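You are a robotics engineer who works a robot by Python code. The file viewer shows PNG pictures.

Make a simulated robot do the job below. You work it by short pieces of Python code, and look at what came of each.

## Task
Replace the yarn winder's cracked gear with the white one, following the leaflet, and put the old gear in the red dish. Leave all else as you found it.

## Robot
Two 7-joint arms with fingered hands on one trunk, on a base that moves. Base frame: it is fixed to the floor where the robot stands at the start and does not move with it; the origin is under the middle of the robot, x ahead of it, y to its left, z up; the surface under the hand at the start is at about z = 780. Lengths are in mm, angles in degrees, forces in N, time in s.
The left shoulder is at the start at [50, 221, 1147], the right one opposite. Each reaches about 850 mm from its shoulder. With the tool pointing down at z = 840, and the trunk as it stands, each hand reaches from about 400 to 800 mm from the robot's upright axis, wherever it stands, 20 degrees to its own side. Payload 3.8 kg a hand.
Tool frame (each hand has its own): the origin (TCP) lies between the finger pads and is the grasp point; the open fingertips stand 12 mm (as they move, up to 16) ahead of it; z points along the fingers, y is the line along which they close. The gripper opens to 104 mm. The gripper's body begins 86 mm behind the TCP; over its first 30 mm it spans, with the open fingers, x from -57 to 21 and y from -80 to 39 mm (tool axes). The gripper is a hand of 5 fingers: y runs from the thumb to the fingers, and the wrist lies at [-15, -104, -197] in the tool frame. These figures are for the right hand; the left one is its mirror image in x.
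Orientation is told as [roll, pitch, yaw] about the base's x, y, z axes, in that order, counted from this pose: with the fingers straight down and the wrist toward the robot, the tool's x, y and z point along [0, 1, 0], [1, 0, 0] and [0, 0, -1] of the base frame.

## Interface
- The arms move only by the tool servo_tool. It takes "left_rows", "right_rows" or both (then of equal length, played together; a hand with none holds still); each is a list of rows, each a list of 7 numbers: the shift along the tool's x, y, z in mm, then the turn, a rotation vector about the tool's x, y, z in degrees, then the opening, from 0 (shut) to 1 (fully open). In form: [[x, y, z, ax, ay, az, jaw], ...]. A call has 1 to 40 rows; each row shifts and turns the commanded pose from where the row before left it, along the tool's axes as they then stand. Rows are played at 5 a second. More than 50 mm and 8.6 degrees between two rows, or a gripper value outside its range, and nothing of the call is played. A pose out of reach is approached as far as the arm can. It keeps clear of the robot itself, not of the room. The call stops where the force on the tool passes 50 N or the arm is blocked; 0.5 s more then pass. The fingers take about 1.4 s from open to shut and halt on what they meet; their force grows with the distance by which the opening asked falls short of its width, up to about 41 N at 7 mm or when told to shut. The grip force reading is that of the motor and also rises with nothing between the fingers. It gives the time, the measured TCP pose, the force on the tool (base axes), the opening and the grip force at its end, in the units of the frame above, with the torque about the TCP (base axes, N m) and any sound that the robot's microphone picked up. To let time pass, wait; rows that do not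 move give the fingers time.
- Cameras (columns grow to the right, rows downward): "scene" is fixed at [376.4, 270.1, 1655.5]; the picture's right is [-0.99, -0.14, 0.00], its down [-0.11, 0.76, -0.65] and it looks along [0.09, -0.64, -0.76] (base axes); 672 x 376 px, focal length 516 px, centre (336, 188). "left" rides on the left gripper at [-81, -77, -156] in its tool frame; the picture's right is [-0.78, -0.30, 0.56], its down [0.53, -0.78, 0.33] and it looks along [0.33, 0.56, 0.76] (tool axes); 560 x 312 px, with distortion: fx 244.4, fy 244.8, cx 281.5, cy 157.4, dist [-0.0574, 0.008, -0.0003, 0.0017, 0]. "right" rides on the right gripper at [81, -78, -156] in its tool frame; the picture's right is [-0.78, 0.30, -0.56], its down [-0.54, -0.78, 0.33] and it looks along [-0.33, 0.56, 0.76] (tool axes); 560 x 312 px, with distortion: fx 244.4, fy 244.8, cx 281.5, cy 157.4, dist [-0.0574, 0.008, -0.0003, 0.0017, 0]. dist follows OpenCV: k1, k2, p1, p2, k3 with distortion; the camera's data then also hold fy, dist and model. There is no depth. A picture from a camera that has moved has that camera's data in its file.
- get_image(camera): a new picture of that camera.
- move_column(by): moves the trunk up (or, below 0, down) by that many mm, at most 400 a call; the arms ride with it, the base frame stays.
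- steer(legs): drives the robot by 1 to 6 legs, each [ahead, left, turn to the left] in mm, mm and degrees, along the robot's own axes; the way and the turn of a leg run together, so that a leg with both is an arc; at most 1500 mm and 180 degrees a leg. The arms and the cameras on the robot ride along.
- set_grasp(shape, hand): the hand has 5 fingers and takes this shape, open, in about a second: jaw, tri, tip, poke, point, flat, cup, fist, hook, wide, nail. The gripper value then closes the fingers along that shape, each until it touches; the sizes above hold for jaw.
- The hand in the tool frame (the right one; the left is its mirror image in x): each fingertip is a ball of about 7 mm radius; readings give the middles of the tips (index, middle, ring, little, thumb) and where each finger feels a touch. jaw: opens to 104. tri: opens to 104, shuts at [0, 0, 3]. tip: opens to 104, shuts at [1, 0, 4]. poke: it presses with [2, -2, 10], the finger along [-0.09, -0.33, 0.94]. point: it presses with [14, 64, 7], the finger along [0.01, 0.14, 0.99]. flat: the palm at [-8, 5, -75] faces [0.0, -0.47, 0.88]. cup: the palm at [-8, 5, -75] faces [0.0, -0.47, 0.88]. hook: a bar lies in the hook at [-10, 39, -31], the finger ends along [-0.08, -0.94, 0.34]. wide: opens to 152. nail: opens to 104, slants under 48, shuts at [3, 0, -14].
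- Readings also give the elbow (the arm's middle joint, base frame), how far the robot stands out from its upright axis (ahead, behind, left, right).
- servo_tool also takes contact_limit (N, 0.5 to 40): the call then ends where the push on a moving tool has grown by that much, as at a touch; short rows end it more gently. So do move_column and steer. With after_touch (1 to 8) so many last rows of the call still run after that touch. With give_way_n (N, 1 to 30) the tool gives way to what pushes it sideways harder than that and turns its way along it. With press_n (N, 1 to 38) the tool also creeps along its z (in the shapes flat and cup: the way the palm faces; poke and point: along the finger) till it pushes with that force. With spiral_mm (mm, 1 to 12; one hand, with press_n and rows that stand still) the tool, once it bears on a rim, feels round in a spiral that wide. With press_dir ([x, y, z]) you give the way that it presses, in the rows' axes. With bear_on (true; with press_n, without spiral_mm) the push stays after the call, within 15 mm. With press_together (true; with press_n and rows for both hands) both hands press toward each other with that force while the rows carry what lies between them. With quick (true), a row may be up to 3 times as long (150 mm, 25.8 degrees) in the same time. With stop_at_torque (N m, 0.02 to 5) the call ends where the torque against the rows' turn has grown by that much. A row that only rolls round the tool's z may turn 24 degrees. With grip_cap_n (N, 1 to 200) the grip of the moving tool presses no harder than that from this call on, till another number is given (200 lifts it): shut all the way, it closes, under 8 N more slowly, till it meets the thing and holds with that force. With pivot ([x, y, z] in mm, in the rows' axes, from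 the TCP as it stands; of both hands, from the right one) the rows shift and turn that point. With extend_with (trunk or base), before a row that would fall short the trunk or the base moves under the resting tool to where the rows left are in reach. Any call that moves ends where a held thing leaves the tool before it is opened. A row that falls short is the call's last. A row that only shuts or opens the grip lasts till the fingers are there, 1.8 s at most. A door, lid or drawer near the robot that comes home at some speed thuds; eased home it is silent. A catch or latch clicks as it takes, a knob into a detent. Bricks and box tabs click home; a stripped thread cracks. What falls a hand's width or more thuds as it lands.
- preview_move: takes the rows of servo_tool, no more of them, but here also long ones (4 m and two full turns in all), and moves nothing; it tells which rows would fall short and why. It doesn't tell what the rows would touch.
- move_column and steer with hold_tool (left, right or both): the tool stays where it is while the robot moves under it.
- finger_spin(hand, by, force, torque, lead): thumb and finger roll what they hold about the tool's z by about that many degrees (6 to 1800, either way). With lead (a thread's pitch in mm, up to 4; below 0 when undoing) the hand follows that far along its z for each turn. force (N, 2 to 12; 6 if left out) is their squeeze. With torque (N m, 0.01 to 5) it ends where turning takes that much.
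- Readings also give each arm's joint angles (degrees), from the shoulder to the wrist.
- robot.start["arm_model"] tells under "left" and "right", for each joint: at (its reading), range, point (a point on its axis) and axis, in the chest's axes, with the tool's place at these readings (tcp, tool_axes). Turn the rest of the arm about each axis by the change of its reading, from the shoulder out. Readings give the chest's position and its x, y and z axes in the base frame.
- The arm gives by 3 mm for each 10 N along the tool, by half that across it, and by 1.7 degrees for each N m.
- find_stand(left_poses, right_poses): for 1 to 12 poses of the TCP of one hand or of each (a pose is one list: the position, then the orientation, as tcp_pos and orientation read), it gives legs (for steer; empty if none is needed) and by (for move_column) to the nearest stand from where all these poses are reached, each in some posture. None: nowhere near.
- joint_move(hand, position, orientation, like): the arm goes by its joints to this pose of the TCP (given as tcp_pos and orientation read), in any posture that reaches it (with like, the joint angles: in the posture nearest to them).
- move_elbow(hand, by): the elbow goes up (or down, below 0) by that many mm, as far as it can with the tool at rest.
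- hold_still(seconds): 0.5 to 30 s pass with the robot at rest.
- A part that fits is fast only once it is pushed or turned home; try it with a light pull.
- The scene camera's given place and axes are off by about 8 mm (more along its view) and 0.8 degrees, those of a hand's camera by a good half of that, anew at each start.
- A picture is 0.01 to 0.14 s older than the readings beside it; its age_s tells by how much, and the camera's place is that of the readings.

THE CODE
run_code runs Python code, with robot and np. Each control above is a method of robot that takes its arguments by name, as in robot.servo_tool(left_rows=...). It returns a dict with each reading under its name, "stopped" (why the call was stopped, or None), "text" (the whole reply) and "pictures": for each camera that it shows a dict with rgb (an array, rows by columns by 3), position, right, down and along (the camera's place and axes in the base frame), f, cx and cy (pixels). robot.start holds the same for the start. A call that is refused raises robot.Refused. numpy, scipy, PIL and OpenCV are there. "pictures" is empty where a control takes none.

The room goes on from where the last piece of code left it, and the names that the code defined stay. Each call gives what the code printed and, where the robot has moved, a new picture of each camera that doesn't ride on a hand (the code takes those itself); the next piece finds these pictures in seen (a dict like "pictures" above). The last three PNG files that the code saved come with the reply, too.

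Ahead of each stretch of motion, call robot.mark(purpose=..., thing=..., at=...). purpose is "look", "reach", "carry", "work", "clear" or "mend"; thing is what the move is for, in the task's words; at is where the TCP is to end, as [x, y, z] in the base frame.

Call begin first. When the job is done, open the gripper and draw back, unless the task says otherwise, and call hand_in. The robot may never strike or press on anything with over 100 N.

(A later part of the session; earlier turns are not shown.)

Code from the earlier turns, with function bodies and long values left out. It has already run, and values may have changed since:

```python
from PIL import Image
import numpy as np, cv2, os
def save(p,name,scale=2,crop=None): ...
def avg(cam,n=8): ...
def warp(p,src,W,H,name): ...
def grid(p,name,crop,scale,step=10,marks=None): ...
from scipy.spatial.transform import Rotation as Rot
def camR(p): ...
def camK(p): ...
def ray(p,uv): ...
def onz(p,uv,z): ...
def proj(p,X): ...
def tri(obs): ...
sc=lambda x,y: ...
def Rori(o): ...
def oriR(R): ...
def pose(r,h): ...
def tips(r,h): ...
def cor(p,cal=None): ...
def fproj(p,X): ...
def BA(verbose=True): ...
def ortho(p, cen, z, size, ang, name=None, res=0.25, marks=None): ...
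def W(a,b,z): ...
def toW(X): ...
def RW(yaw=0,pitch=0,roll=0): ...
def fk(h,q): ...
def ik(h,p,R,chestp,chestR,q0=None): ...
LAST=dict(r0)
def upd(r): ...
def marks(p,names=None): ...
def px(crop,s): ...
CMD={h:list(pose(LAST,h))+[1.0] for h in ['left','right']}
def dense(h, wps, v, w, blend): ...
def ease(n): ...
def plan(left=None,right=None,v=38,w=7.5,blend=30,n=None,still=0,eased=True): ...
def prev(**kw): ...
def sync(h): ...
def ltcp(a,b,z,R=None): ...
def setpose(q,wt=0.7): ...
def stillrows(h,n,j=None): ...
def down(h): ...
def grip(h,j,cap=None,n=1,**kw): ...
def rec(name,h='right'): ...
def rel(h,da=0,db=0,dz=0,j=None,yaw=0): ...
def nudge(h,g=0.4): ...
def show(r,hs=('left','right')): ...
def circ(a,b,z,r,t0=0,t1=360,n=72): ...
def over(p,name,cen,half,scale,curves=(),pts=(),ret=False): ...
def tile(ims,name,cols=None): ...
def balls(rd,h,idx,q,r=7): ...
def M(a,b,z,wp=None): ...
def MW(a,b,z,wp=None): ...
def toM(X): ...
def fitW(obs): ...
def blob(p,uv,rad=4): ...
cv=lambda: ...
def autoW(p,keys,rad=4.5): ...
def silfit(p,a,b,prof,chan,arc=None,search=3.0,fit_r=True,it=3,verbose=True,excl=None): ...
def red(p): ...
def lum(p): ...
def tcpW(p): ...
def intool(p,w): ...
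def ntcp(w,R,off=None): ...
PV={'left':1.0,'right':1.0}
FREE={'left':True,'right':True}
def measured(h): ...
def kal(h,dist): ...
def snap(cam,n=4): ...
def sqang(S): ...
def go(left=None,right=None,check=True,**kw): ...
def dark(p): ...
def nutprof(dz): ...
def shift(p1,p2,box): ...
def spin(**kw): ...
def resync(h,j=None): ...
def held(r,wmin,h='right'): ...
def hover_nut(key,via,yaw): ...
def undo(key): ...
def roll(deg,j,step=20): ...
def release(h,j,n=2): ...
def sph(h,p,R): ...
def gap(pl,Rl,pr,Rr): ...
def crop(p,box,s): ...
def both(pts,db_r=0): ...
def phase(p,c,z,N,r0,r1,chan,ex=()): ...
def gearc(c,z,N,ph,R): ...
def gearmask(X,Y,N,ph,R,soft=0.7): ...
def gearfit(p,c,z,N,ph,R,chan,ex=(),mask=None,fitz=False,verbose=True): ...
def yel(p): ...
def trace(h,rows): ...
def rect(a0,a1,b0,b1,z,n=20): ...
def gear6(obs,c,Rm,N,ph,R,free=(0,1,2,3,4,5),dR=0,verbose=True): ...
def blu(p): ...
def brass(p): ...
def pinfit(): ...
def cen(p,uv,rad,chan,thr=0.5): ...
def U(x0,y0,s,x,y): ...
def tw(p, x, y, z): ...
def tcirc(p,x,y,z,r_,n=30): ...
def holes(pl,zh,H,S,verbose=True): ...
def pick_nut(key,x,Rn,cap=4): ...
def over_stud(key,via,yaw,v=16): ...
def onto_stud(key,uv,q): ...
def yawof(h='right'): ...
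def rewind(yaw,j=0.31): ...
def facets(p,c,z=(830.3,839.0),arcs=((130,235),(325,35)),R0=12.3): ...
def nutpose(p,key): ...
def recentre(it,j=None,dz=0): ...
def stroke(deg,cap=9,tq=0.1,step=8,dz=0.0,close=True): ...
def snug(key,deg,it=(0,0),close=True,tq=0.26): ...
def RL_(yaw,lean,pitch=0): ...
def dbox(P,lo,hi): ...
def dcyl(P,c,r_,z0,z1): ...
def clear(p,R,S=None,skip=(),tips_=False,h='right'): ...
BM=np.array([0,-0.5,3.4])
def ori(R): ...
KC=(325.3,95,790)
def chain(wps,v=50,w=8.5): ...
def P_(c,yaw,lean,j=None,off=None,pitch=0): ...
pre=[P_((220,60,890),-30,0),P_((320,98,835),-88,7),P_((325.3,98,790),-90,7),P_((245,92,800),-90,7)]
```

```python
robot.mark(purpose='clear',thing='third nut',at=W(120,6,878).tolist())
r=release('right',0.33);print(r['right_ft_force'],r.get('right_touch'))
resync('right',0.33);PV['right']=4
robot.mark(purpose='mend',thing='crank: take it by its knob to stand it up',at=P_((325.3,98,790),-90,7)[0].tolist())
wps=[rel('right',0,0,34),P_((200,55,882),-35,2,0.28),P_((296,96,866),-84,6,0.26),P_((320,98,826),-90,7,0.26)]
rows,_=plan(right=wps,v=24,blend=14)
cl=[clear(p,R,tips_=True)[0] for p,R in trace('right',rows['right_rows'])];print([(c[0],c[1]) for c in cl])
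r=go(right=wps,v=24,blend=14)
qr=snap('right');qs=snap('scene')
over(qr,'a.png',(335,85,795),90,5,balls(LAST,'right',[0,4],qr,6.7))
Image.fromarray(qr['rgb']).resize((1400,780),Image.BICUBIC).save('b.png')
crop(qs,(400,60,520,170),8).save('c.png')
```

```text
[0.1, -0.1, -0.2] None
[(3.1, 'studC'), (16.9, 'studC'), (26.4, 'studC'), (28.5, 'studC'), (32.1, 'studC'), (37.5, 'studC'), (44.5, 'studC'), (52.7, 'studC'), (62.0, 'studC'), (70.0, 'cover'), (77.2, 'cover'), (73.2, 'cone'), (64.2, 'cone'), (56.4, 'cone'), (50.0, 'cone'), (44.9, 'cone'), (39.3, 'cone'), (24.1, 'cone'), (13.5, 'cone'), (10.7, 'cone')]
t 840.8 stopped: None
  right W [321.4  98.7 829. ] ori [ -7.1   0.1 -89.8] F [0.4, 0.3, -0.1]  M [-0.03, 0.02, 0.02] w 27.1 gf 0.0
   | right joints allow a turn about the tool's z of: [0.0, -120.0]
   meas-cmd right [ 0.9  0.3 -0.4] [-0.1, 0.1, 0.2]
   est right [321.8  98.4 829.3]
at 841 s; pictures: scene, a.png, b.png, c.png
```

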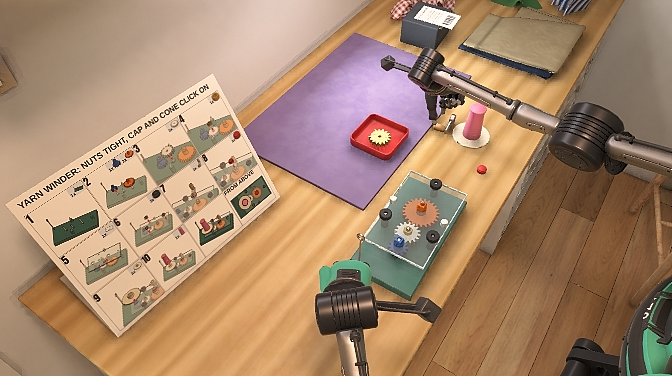

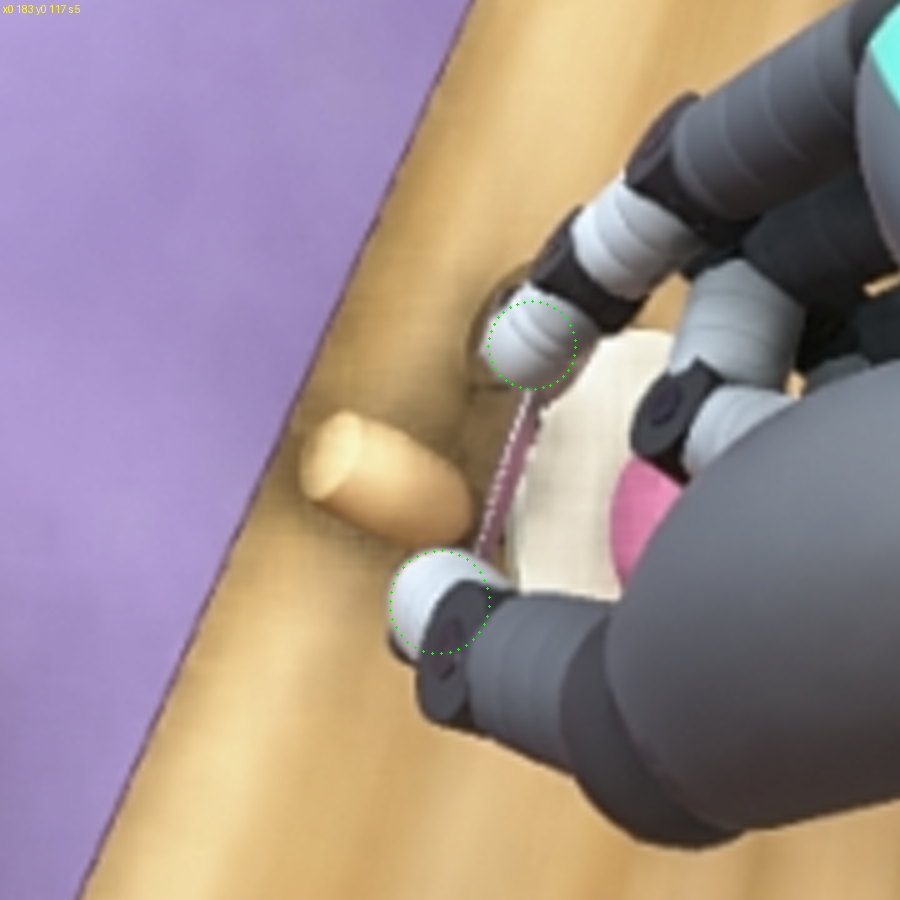

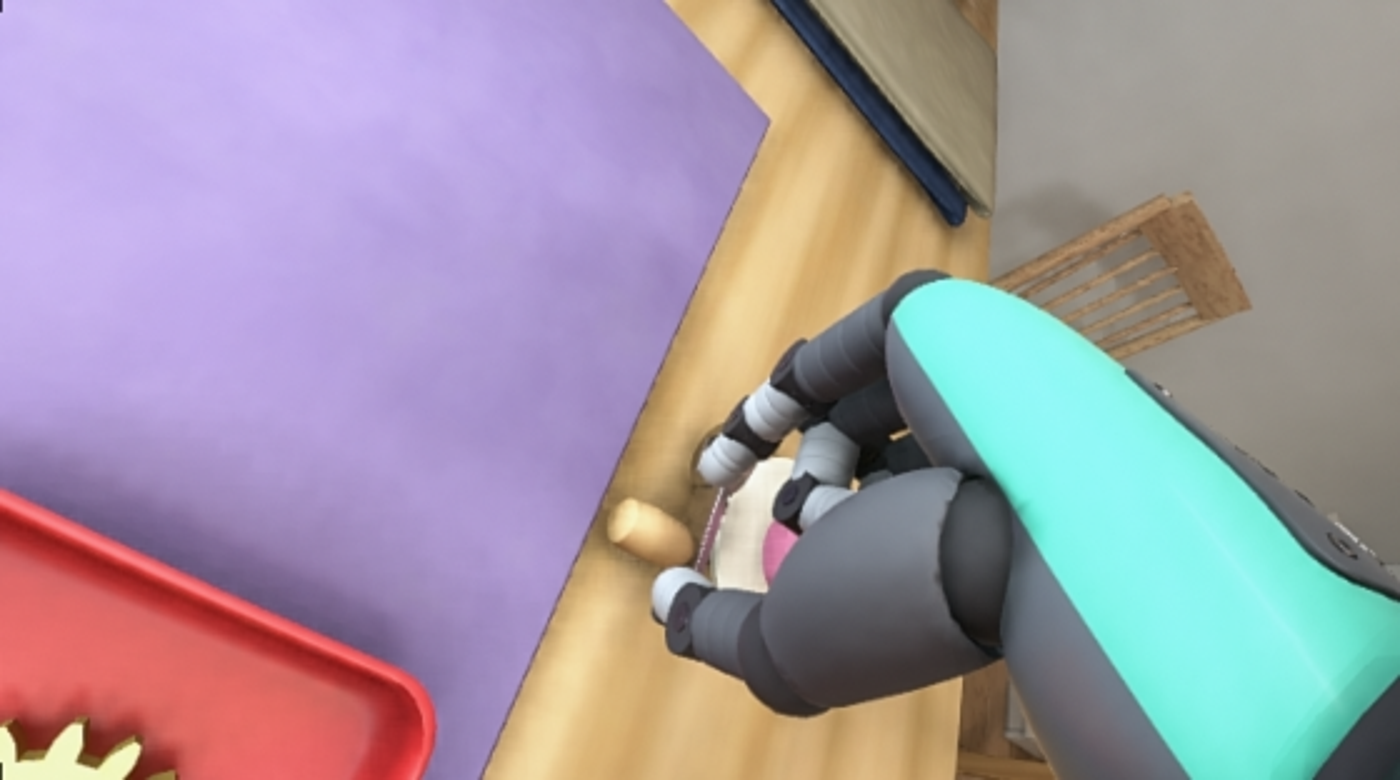

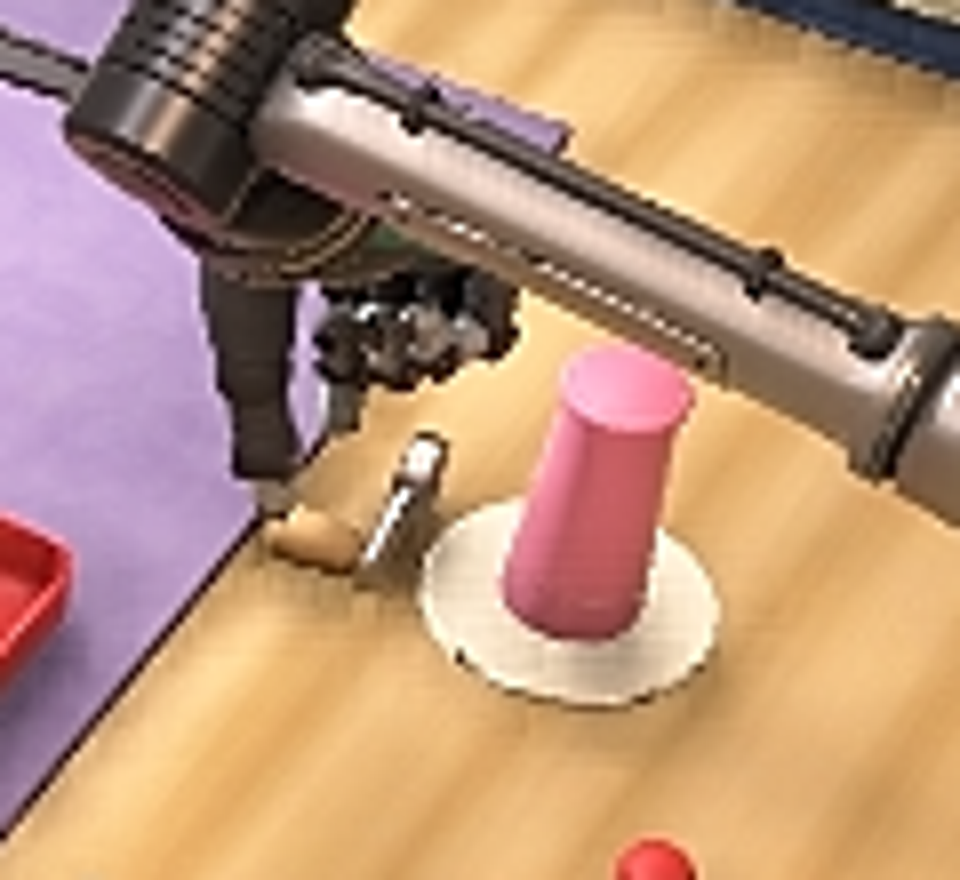

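```python
q=cor(qr)
tip=toW(onz(q,U(183,117,5,329,456),788.5));print('tip',tip)
print('mid',toW(onz(q,U(183,117,5,395,484),788.7)),'arm top',[toW(onz(q,U(183,117,5,*u),z)) for u,z in [((484,545),796.5),((528,395),799)]])
print('mat edge',[toW(onz(q,U(183,117,5,*u),786.5)) for u in [(80,895),(280,440),(470,5)]])
def barrel(c,ang,prof,n=24):
    k=np.array([-np.sin(np.radians(ang)),np.cos(np.radians(ang)),0]);u=np.array([k[1],-k[0],0]);t=np.linspace(0,2*np.pi,n)
    return [np.array([W(*(np.array(c)+k*s+u*r_*np.cos(a)+np.array([0,0,r_*np.sin(a)]))) for a in t]) for s,r_ in prof]
prof=[(0,6.3),(-3,7.5),(-12,8.3),(-24,7.5)]
ang=-4
over(qr,'a.png',(325,92,790),36,12,barrel(tip,ang,prof))
```

```text
tip [325.1 103.5 788.5]
mid [327.2  89.7 788.7] arm top [array([323.3,  73.5, 796.5]), array([350.9,  76.4, 799. ])]
mat edge [array([253.7, 111.8, 786.5]), array([323.7, 111.9, 786.5]), array([425.7, 112.8, 786.5])]
at 841 s; pictures: a.png
```

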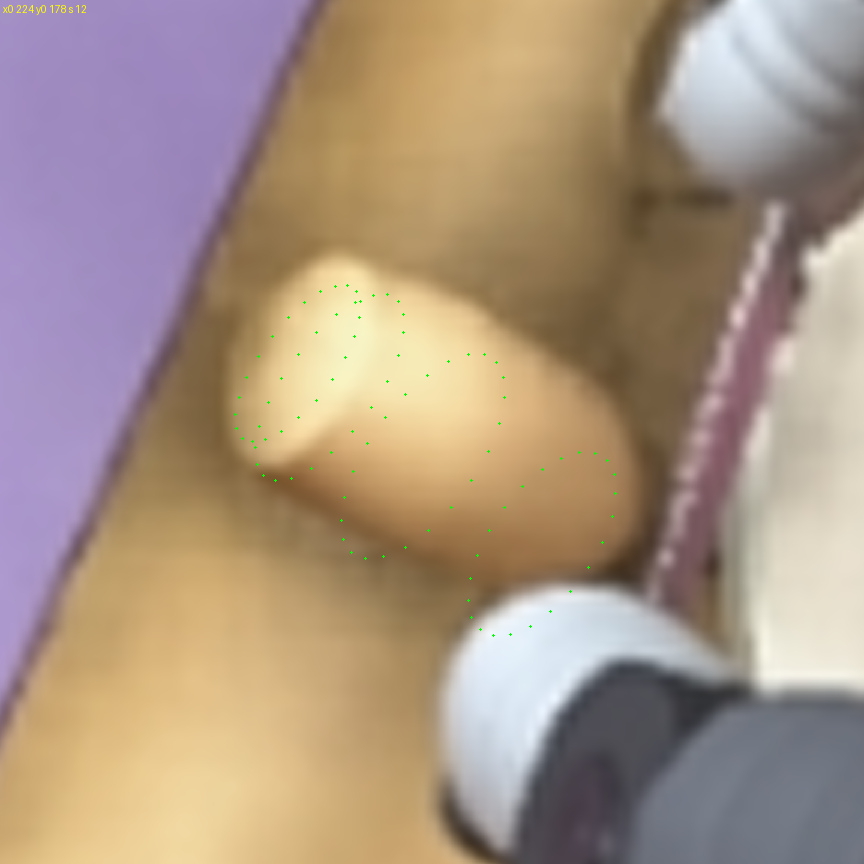

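```python
tip=np.array([326.0,103.0,788.7]);ang=6
prof=[(0,7.2),(-4,7.4),(-13,8.5),(-21,8),(-24,6.5)]
over(qr,'a.png',(325,92,790),36,12,barrel(tip,ang,prof))
over(qs,'b.png',(335,85,790),22,20,barrel(tip,ang,[(0,7.2),(-13,8.5),(-24,6.5)],12))
for s,yaw,lean in [(9,-84,7),(9,-84,9),(8,-86,8),(10,-86,8)]:
    k=np.array([-np.sin(np.radians(ang)),np.cos(np.radians(ang)),0]);c=tip-k*s;c[2]=789
    print(s,yaw,lean,c,clear(*P_(c,yaw,lean)[:2]),end=' ');chain([P_(c,yaw,lean)],v=10)
```

```text
9 -84 7 [326.9  94.  789. ] [(9.1, 'cone', [-45.0, 25.0, -45.0]), (26.0, 'mat', [4.0, 42.0, -32.0]), (30.4, 'disc', [-27.0, 30.0, -38.0])] 4 every row is in reach
9 -84 9 [326.9  94.  789. ] [(11.0, 'cone', [-45.0, 25.0, -45.0]), (25.6, 'mat', [4.0, 42.0, -32.0]), (31.8, 'disc', [-27.0, 30.0, -38.0])] 4 every row is in reach
8 -86 8 [326.8  95.  789. ] [(9.9, 'cone', [-45.0, 25.0, -45.0]), (25.9, 'mat', [4.0, 42.0, -32.0]), (31.0, 'disc', [-27.0, 30.0, -38.0])] 4 every row is in reach
10 -86 8 [327.   93.1 789. ] [(7.9, 'cone', [-45.0, 25.0, -45.0]), (26.2, 'mat', [4.0, 42.0, -32.0]), (30.1, 'disc', [-27.0, 30.0, -38.0])] 4 every row is in reach
at 841 s; pictures: scene, a.png, b.png
```

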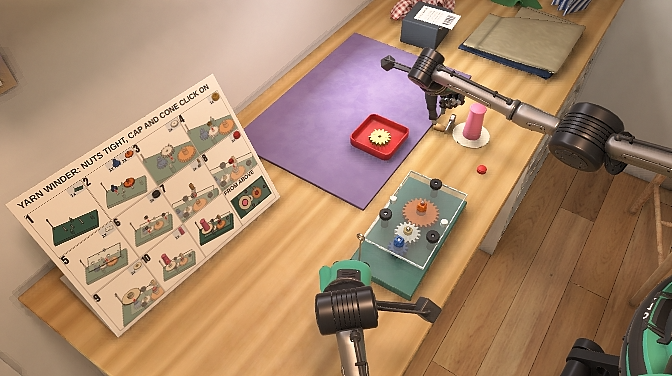

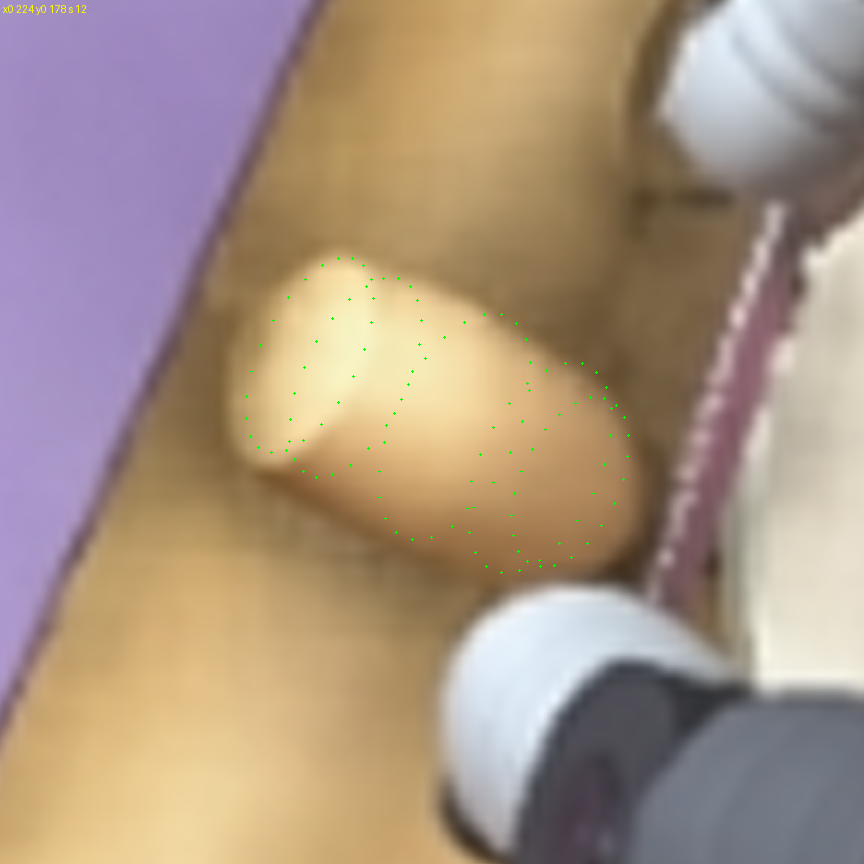

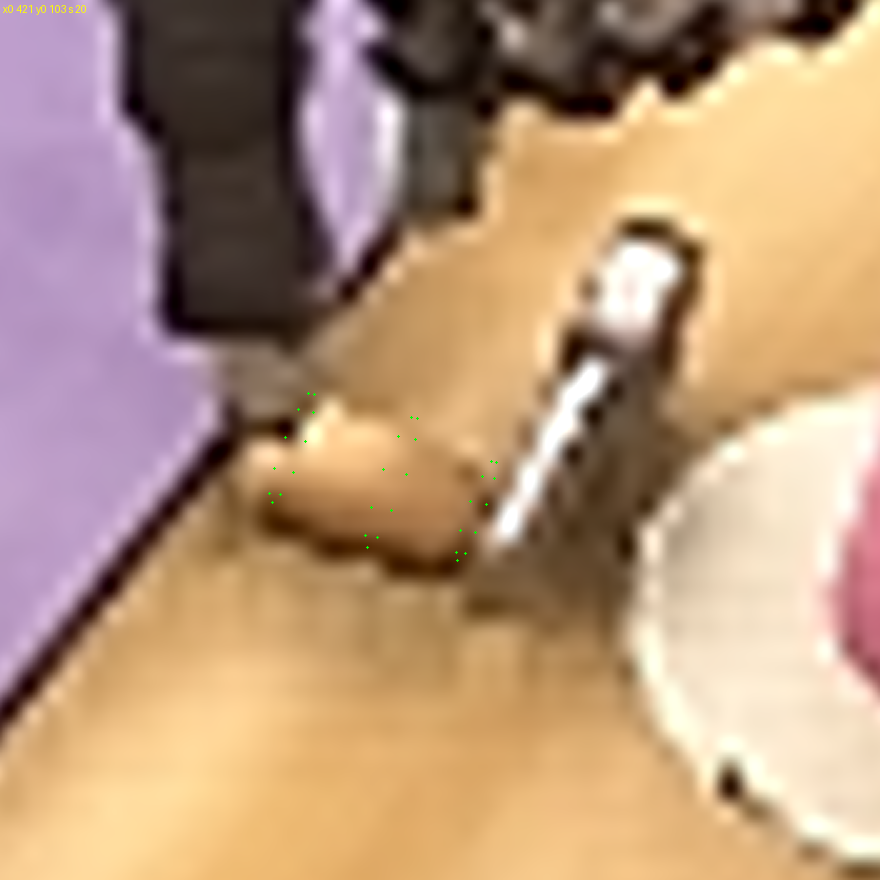

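```python
c=np.array([327.0,93.3,787.3]);p,R,_=P_(c,-84,9)
r=go(right=[(p+[0,0,24],R,0.26),(p+[0,0,10],R,0.26)],v=7,blend=4,contact_limit=3,quiet=True);print(r.get('stopped'))
assert not r.get('stopped')
r=go(right=[(p,R,0.26)],v=3,contact_limit=2.2,eased=False)
print([toW(t) for t in tips(LAST,'right')[[0,4]]])
FREE['right']=False;qr=snap('right');qs=snap('scene')
over(qr,'a.png',(330,90,790),56,8,barrel(tip,ang,[(0,7.2),(-11,8.5)])+balls(LAST,'right',[0,4],qr,6.7))
crop(qs,(420,85,500,150),11).save('c.png')
```

```text
None
t 844.2 stopped: stopped in row 4 (right hand): the force on the tool changed by as much as was asked; the commanded pose now lies on the row's line, as far along as the tool got
  right W [327.   95.5 792.9] ori [ -9.   -0.1 -84.2] F [-0.5, 0.1, 0.4]  M [-0.01, 0.02, 0.03] w 27.6 gf 0.1
   | right_touch: [-, -, -, -, [3.1, -25.2, 12.0]]
   | right joints allow a turn about the tool's z of: [0.0, -110.0]
   meas-cmd right [-0.5  1.8  0. ] [0.01, -0.08, -0.17]
[array([348.6,  96.2, 789.4]), array([304.7,  93.3, 790.7])]
at 844 s; pictures: scene, a.png, c.png
```

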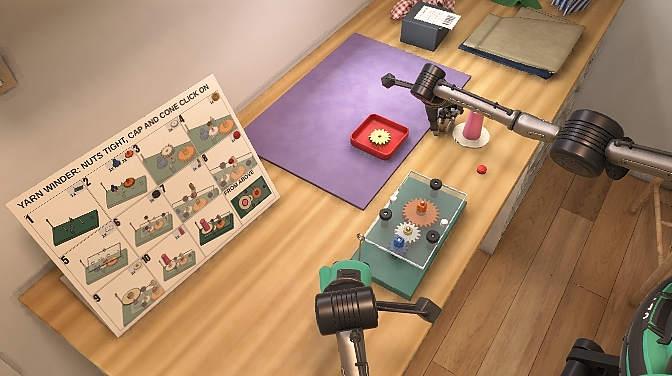

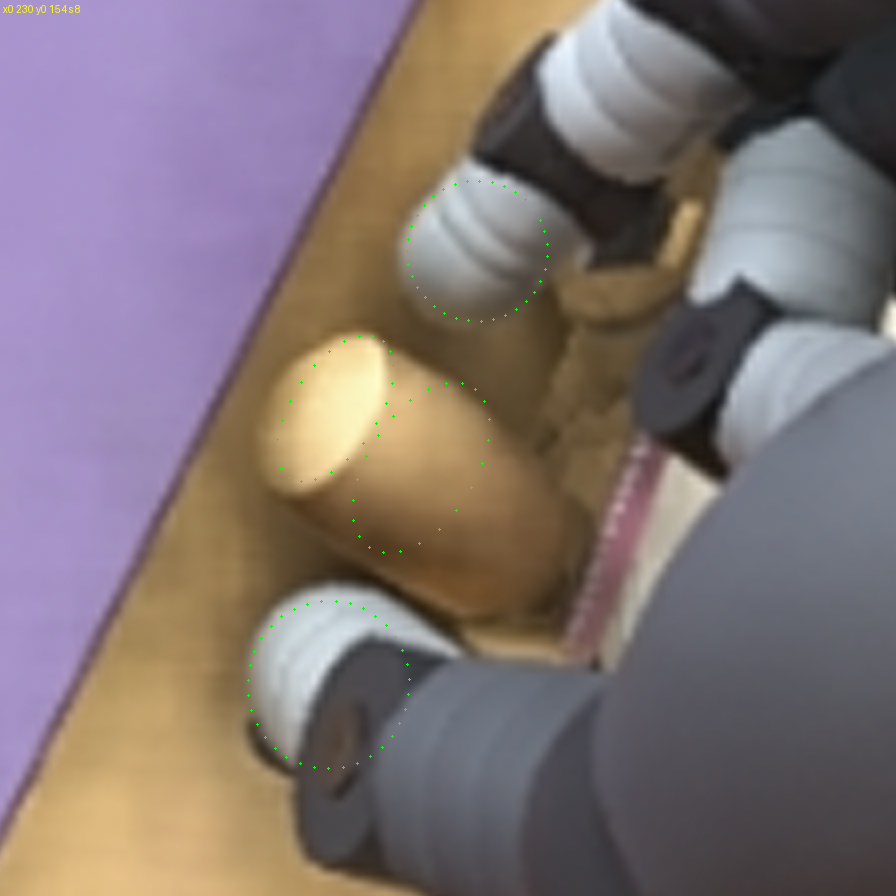

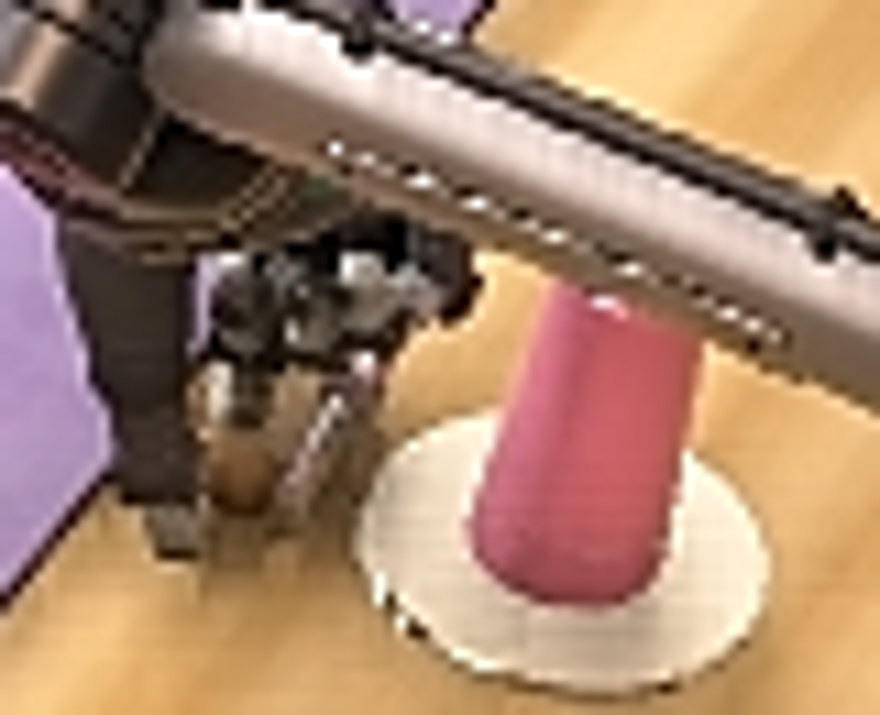

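```python
r=grip('right',0.0,cap=5,n=2)
e0=rec('cr_t')
robot.mark(purpose='mend',thing='crank: stand it up',at=P_((212,55,805),-88,-52)[0].tolist())
r=go(right=[rel('right',-2,0,8)],v=3);
e1=rec('cr_up');print(r['right_fingertips'][0],r['right_fingertips'][4])
b2=(240,150,350,250)
tile([crop(e0['pic'],b2,6),crop(e1['pic'],b2,6)],'a.png')
crop(snap('scene'),(420,85,500,150),11).save('c.png')
```

```text
t 845.1 stopped: None
  right W [327.2  95.7 793.6] ori [ -8.9  -0.2 -84.2] F [0.3, -0.8, 2.4] [-0.04, -0.14, 1.33] M [0.01, 0.03, -0.03] w 8.1 gf 5.2
   | right_touch: [[0.5, 11.1, 6.9], -, -, -, [0.1, -9.2, 4.3]]
   | right joints allow a turn about the tool's z of: [0.0, -110.0]
   tips [[0.4, 14.3, 5.3], [-8.6, -4.0, -46.6], [-24.8, -7.0, -54.7], [-36.0, -8.0, -62.2], [-0.8, -15.0, 3.9]]
t 846.4 stopped: None
  right W [325.6  96.4 800.8] ori [ -9.   -0.1 -84.2] F [0.9, -0.5, -0.8]  M [-0.05, 0.0, -0.02] w 7.8 gf 4.9
   | right_touch: [[-0.1, 8.4, 5.4], -, -, -, [0.2, -8.8, 3.7]]
   | right joints allow a turn about the tool's z of: [0.0, -110.0]
   meas-cmd right [ 0.2  2.7 -0.1] [0.01, -0.08, -0.17]
   est right [325.6  95.3 800.2]
[-0.3, 12.7, 4.5] [-0.2, -15.5, 2.9]
at 846 s; pictures: scene, a.png, c.png
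```

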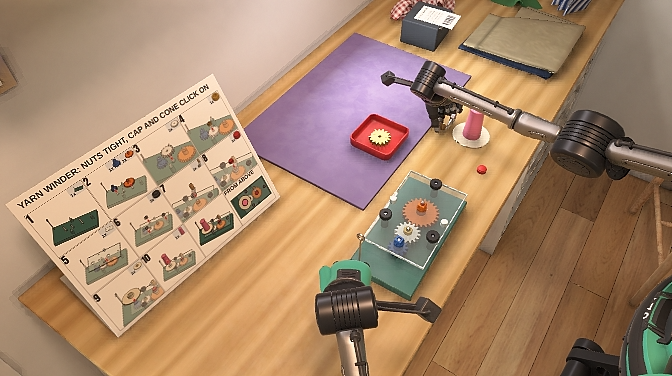

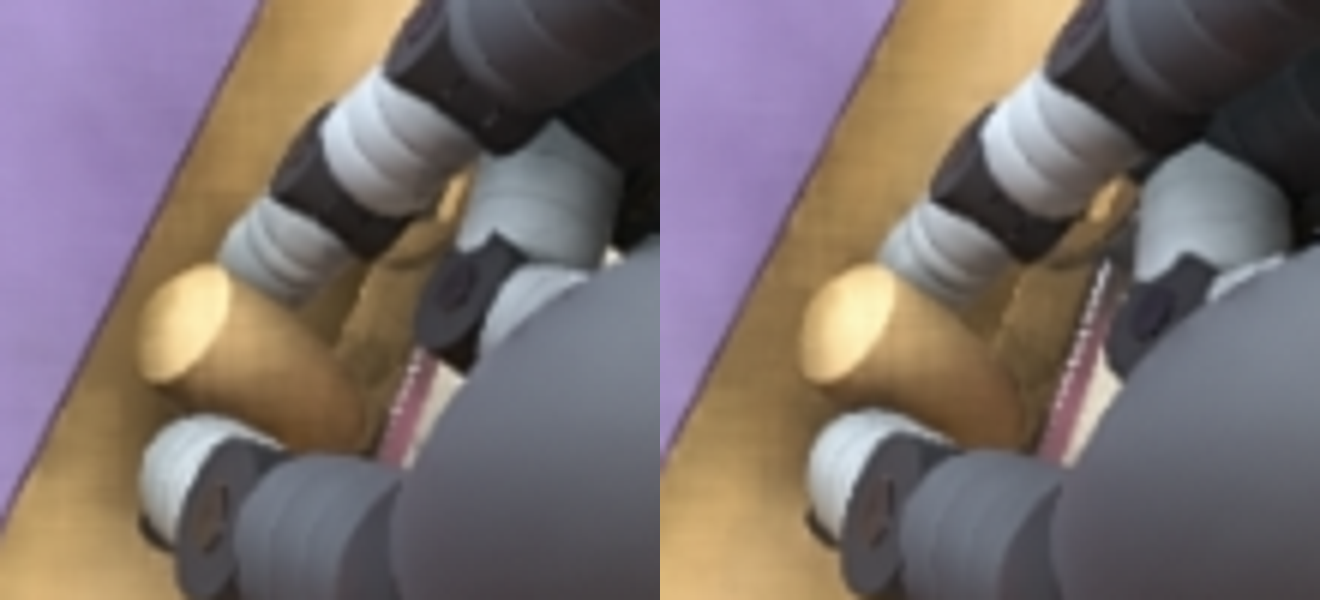

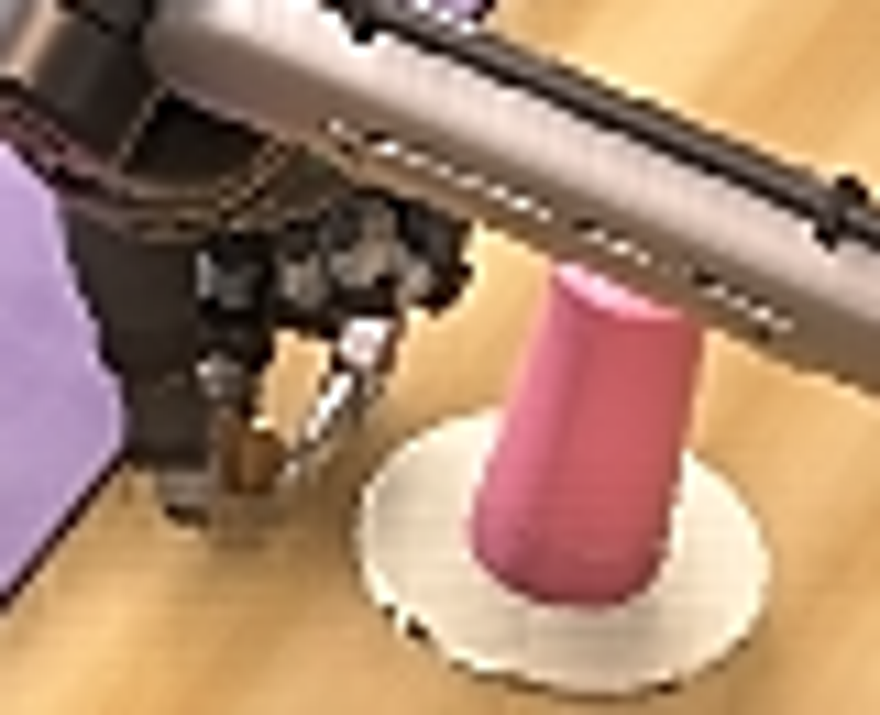

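```python
BMk=np.array([-0.2,-1.4,3.7])
wps=[P_((285,93,797.5),-84,6,off=BMk),P_((245,84,803),-85,-12,off=BMk),P_((214,60,813),-86,-52,off=BMk)]
rows,_=plan(right=wps,v=12,w=5,blend=12)
cl=[clear(p,R)[0] for p,R in trace('right',rows['right_rows'])];print([(c[0],c[1]) for c in cl])
r=go(right=wps,v=12,w=5,blend=12)
e2=rec('cr_tilt');print(r['right_fingertips'][0],r['right_fingertips'][4])
b2=(225,130,365,260)
tile([crop(e1['pic'],b2,4.6),crop(e2['pic'],b2,4.6)],'a.png')
crop(snap('scene'),(390,110,500,200),8).save('c.png')
```

```text
[(10.7, 'cone'), (10.9, 'cone'), (13.9, 'cone'), (19.1, 'cone'), (23.6, 'cone'), (29.2, 'cone'), (36.9, 'cone'), (43.9, 'cone'), (44.6, 'table'), (42.1, 'table'), (38.1, 'table'), (34.0, 'table'), (29.7, 'table'), (25.4, 'table'), (21.0, 'table'), (17.7, 'table'), (16.2, 'table')]
t 850.2 stopped: None
  right W [213.5  55.1 816.8] ori [ 51.7   0.  -85.6] F [-0.1, 1.4, -0.8]  M [0.0, 0.03, -0.01] w 7.8 gf 5.1
   | right_touch: [[-0.5, 8.9, 5.3], -, -, -, [-0.3, -9.2, 4.1]]
   | right joints allow a turn about the tool's z of: [210.0, -130.0]
   meas-cmd right [-2.1 -2.2  1.4] [-0.3, -0.02, 0.4]
   est right [214.6  56.  816.5]
[-0.3, 12.7, 4.5] [-0.2, -15.5, 2.9]
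at 850 s; pictures: scene, a.png, c.png
```

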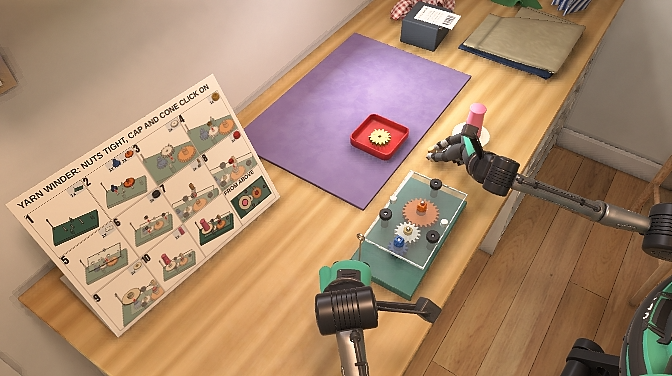

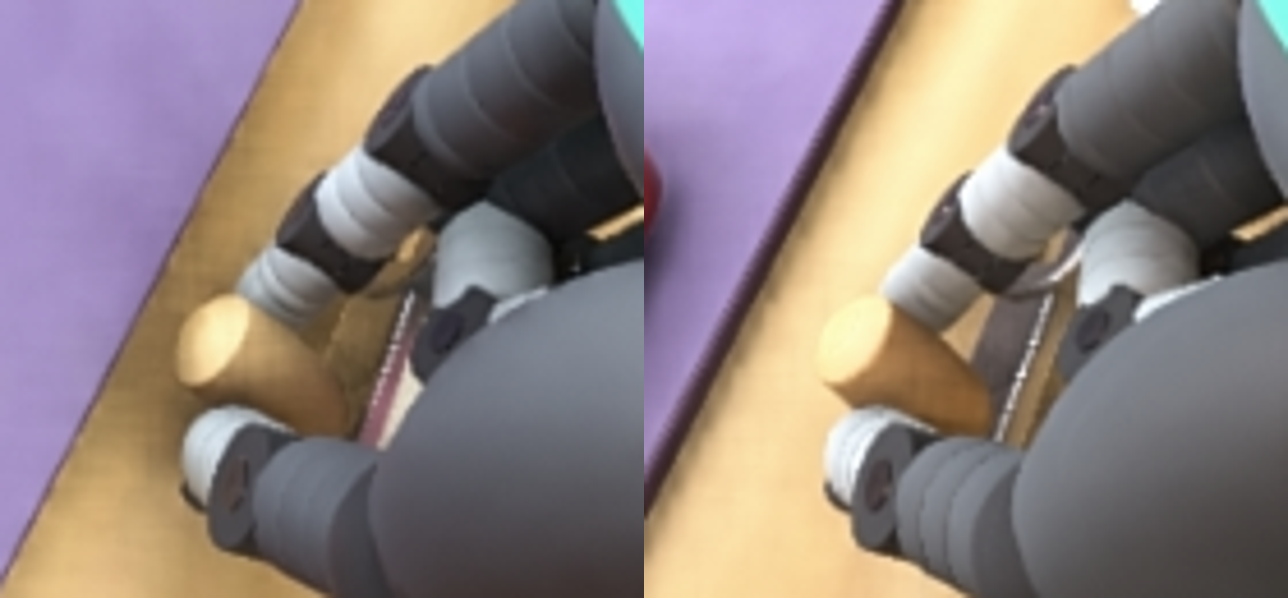

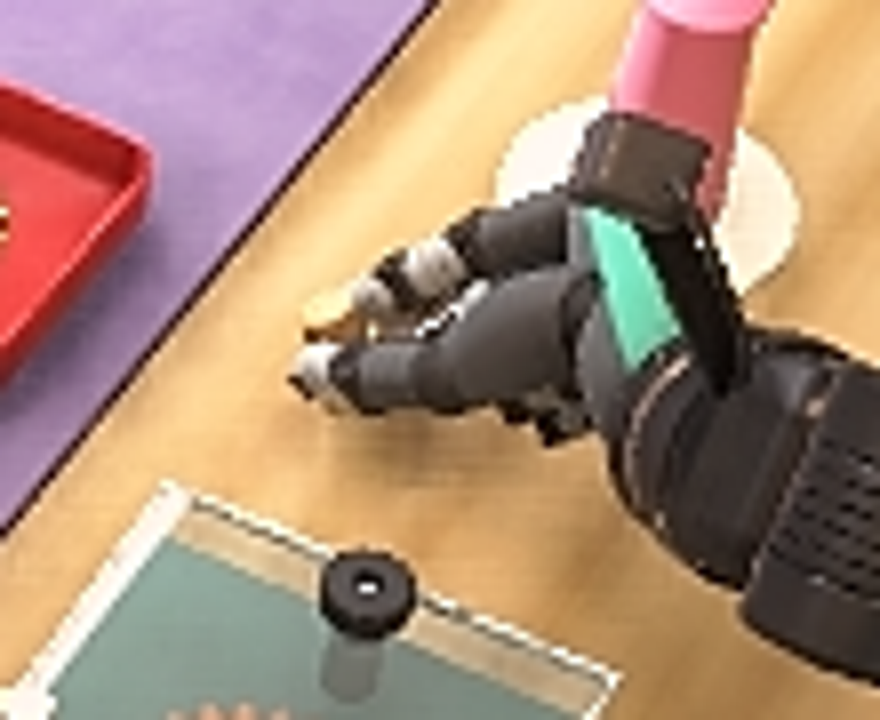

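```python
r=go(right=[rel('right',0,0,-13)],v=2.5,contact_limit=1.8,eased=False)
print([toW(t) for t in tips(LAST,'right')[[0,4]]])
e3=rec('cr_dn')
tile([crop(e2['pic'],b2,4.6),crop(e3['pic'],b2,4.6)],'a.png')
```

```text
t 852.0 stopped: stopped in row 6 (right hand): the force on the tool changed by as much as was asked; the commanded pose now lies on the row's line, as far along as the tool got
  right W [214.5  55.8 806.5] ori [ 51.6  -0.1 -85.6] F [-0.5, -0.8, -0.1]  M [-0.01, -0.03, -0.02] w 8.3 gf 4.7
   | right_touch: [[1.0, 8.3, 4.4], -, -, -, [1.6, -9.5, 3.3]]
   | right joints allow a turn about the tool's z of: [210.0, -130.0]
   meas-cmd right [-0.1 -0.3  0. ] [-0.21, -0.09, 0.08]
[array([226.9,  60.1, 803.5]), array([199.6,  57.6, 804.5])]
at 852 s; pictures: scene, a.png
```

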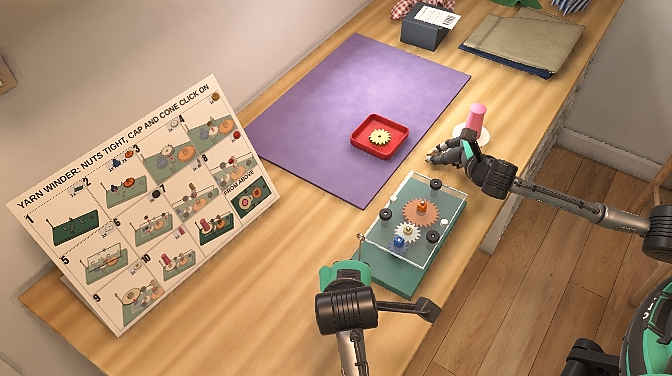

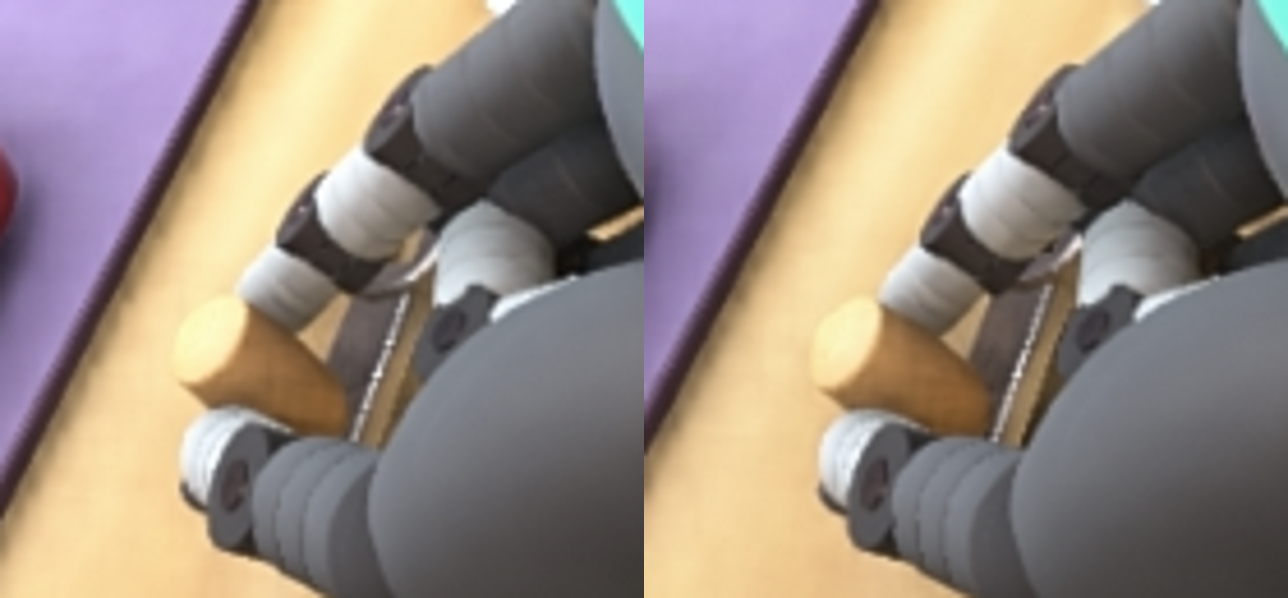

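```python
r=release('right',0.26,n=3);print(r.get('heard'),r['right_ft_force'],r.get('right_touch'))
FREE['right']=False;qr=snap('right')
crop(qr,b2,7).save('a.png')
crop(snap('scene'),(410,125,480,185),12).save('c.png')
```

```text
None [-0.7, 0.2, 0.0] None
at 854 s; pictures: scene, a.png, c.png
```

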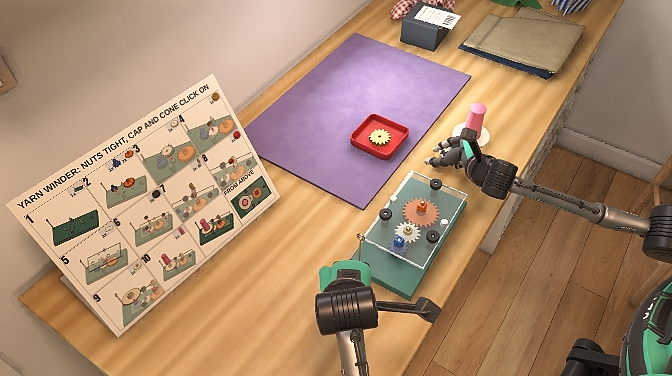

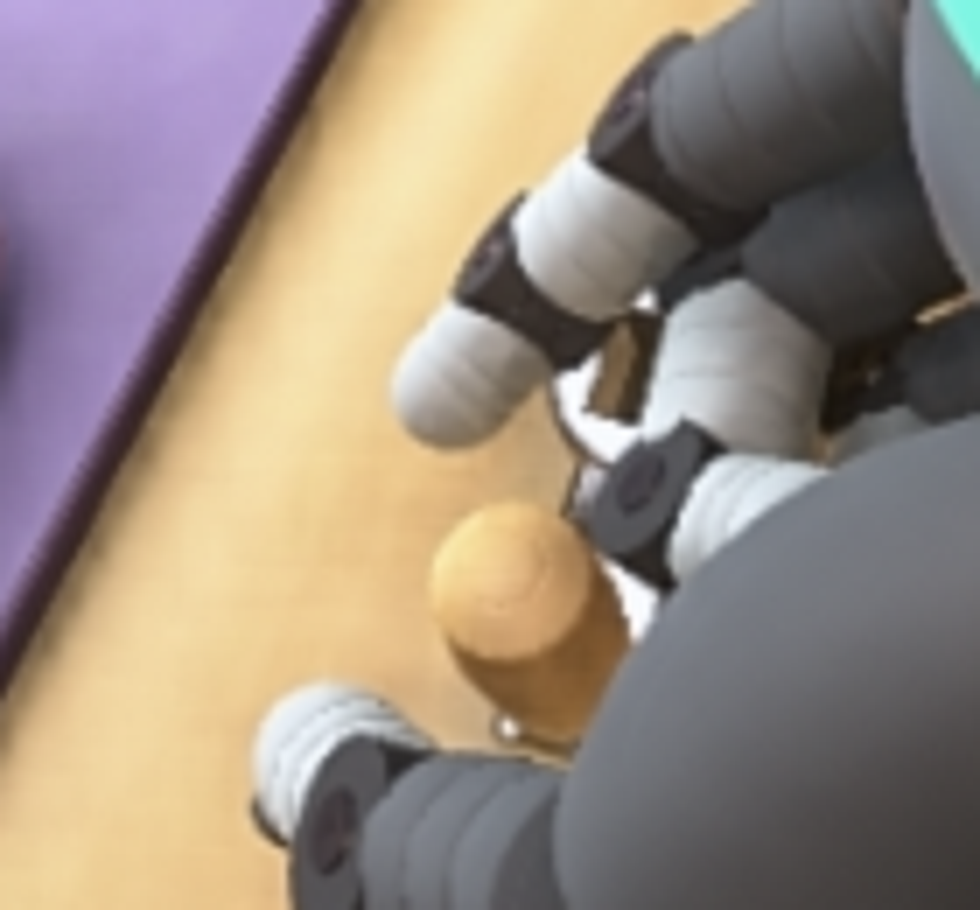

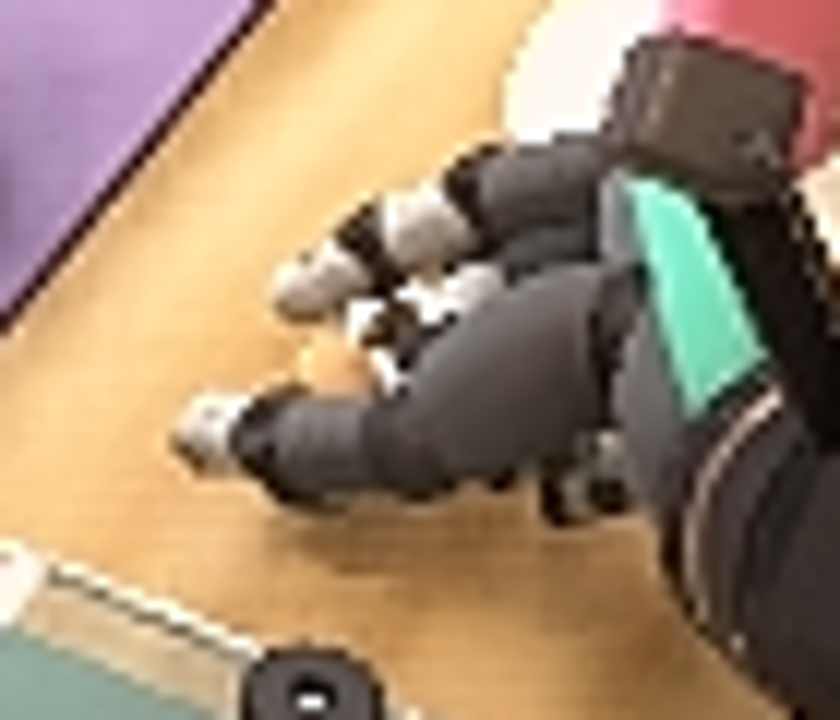

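```python
kt=toW(onz(cor(qr),(b2[0]+511/7-0.5,b2[1]+580/7-0.5),813.5));print('knob top',kt)
robot.mark(purpose='reach',thing='crank',at=P_((kt[0],kt[1],803),103,0)[0].tolist())
wps=[rel('right',0,-2,30),P_((kt[0]-2,kt[1]-2,848),-40,-22,0.26),P_((kt[0]-2,kt[1]-2,848),30,-3,0.26),P_((kt[0],kt[1],836),103,0,0.26)]
rows,_=plan(right=wps,v=14,w=8.3,blend=8)
cl=[clear(p,R,tips_=True)[0] for p,R in trace('right',rows['right_rows'])];print([(c[0],c[1]) for c in cl])
chain(wps+[P_((kt[0],kt[1],802),103,0,0.26)])
r=go(right=wps,v=14,w=8.3,blend=8)
qr=snap('right');qs=snap('scene')
over(qr,'a.png',(kt[0]+15,kt[1],800),75,6,[circ(kt[0],kt[1],813.5,7.2,n=30)]+balls(LAST,'right',[0,4],qr,6.7))
crop(qs,(400,100,500,190),9).save('c.png')
```

```text
knob top [212.6  42.5 813.5]
[(12.3, 'table'), (22.8, 'table'), (35.4, 'table'), (44.9, 'table'), (50.2, 'cover'), (52.1, 'table'), (54.3, 'cone'), (50.3, 'cone'), (47.9, 'cone'), (47.0, 'cone'), (48.2, 'cone'), (51.7, 'cone'), (57.1, 'cone'), (59.7, 'table'), (59.8, 'table'), (60.0, 'table'), (60.3, 'table'), (60.0, 'table'), (58.8, 'cover'), (55.3, 'cover'), (52.2, 'cover'), (49.6, 'cover'), (47.4, 'cover'), (45.8, 'cover'), (44.8, 'cover'), (44.4, 'cover'), (44.5, 'cover'), (44.7, 'cover')]
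25 every row is in reach
t 860.1 stopped: None
  right W [211.8  43.6 841.1] ori [  0.   -0.5 103.1] F [0.1, -0.2, 0.0]  M [0.01, -0.03, 0.03] w 31.5 gf 0.1
   | right joints allow a turn about the tool's z of: [190.0, -10.0]
   meas-cmd right [-0.3  1.2  1.7] [-0.11, 0.49, 0.1]
   est right [211.9  42.6 840.9]
at 860 s; pictures: scene, a.png, c.png
```

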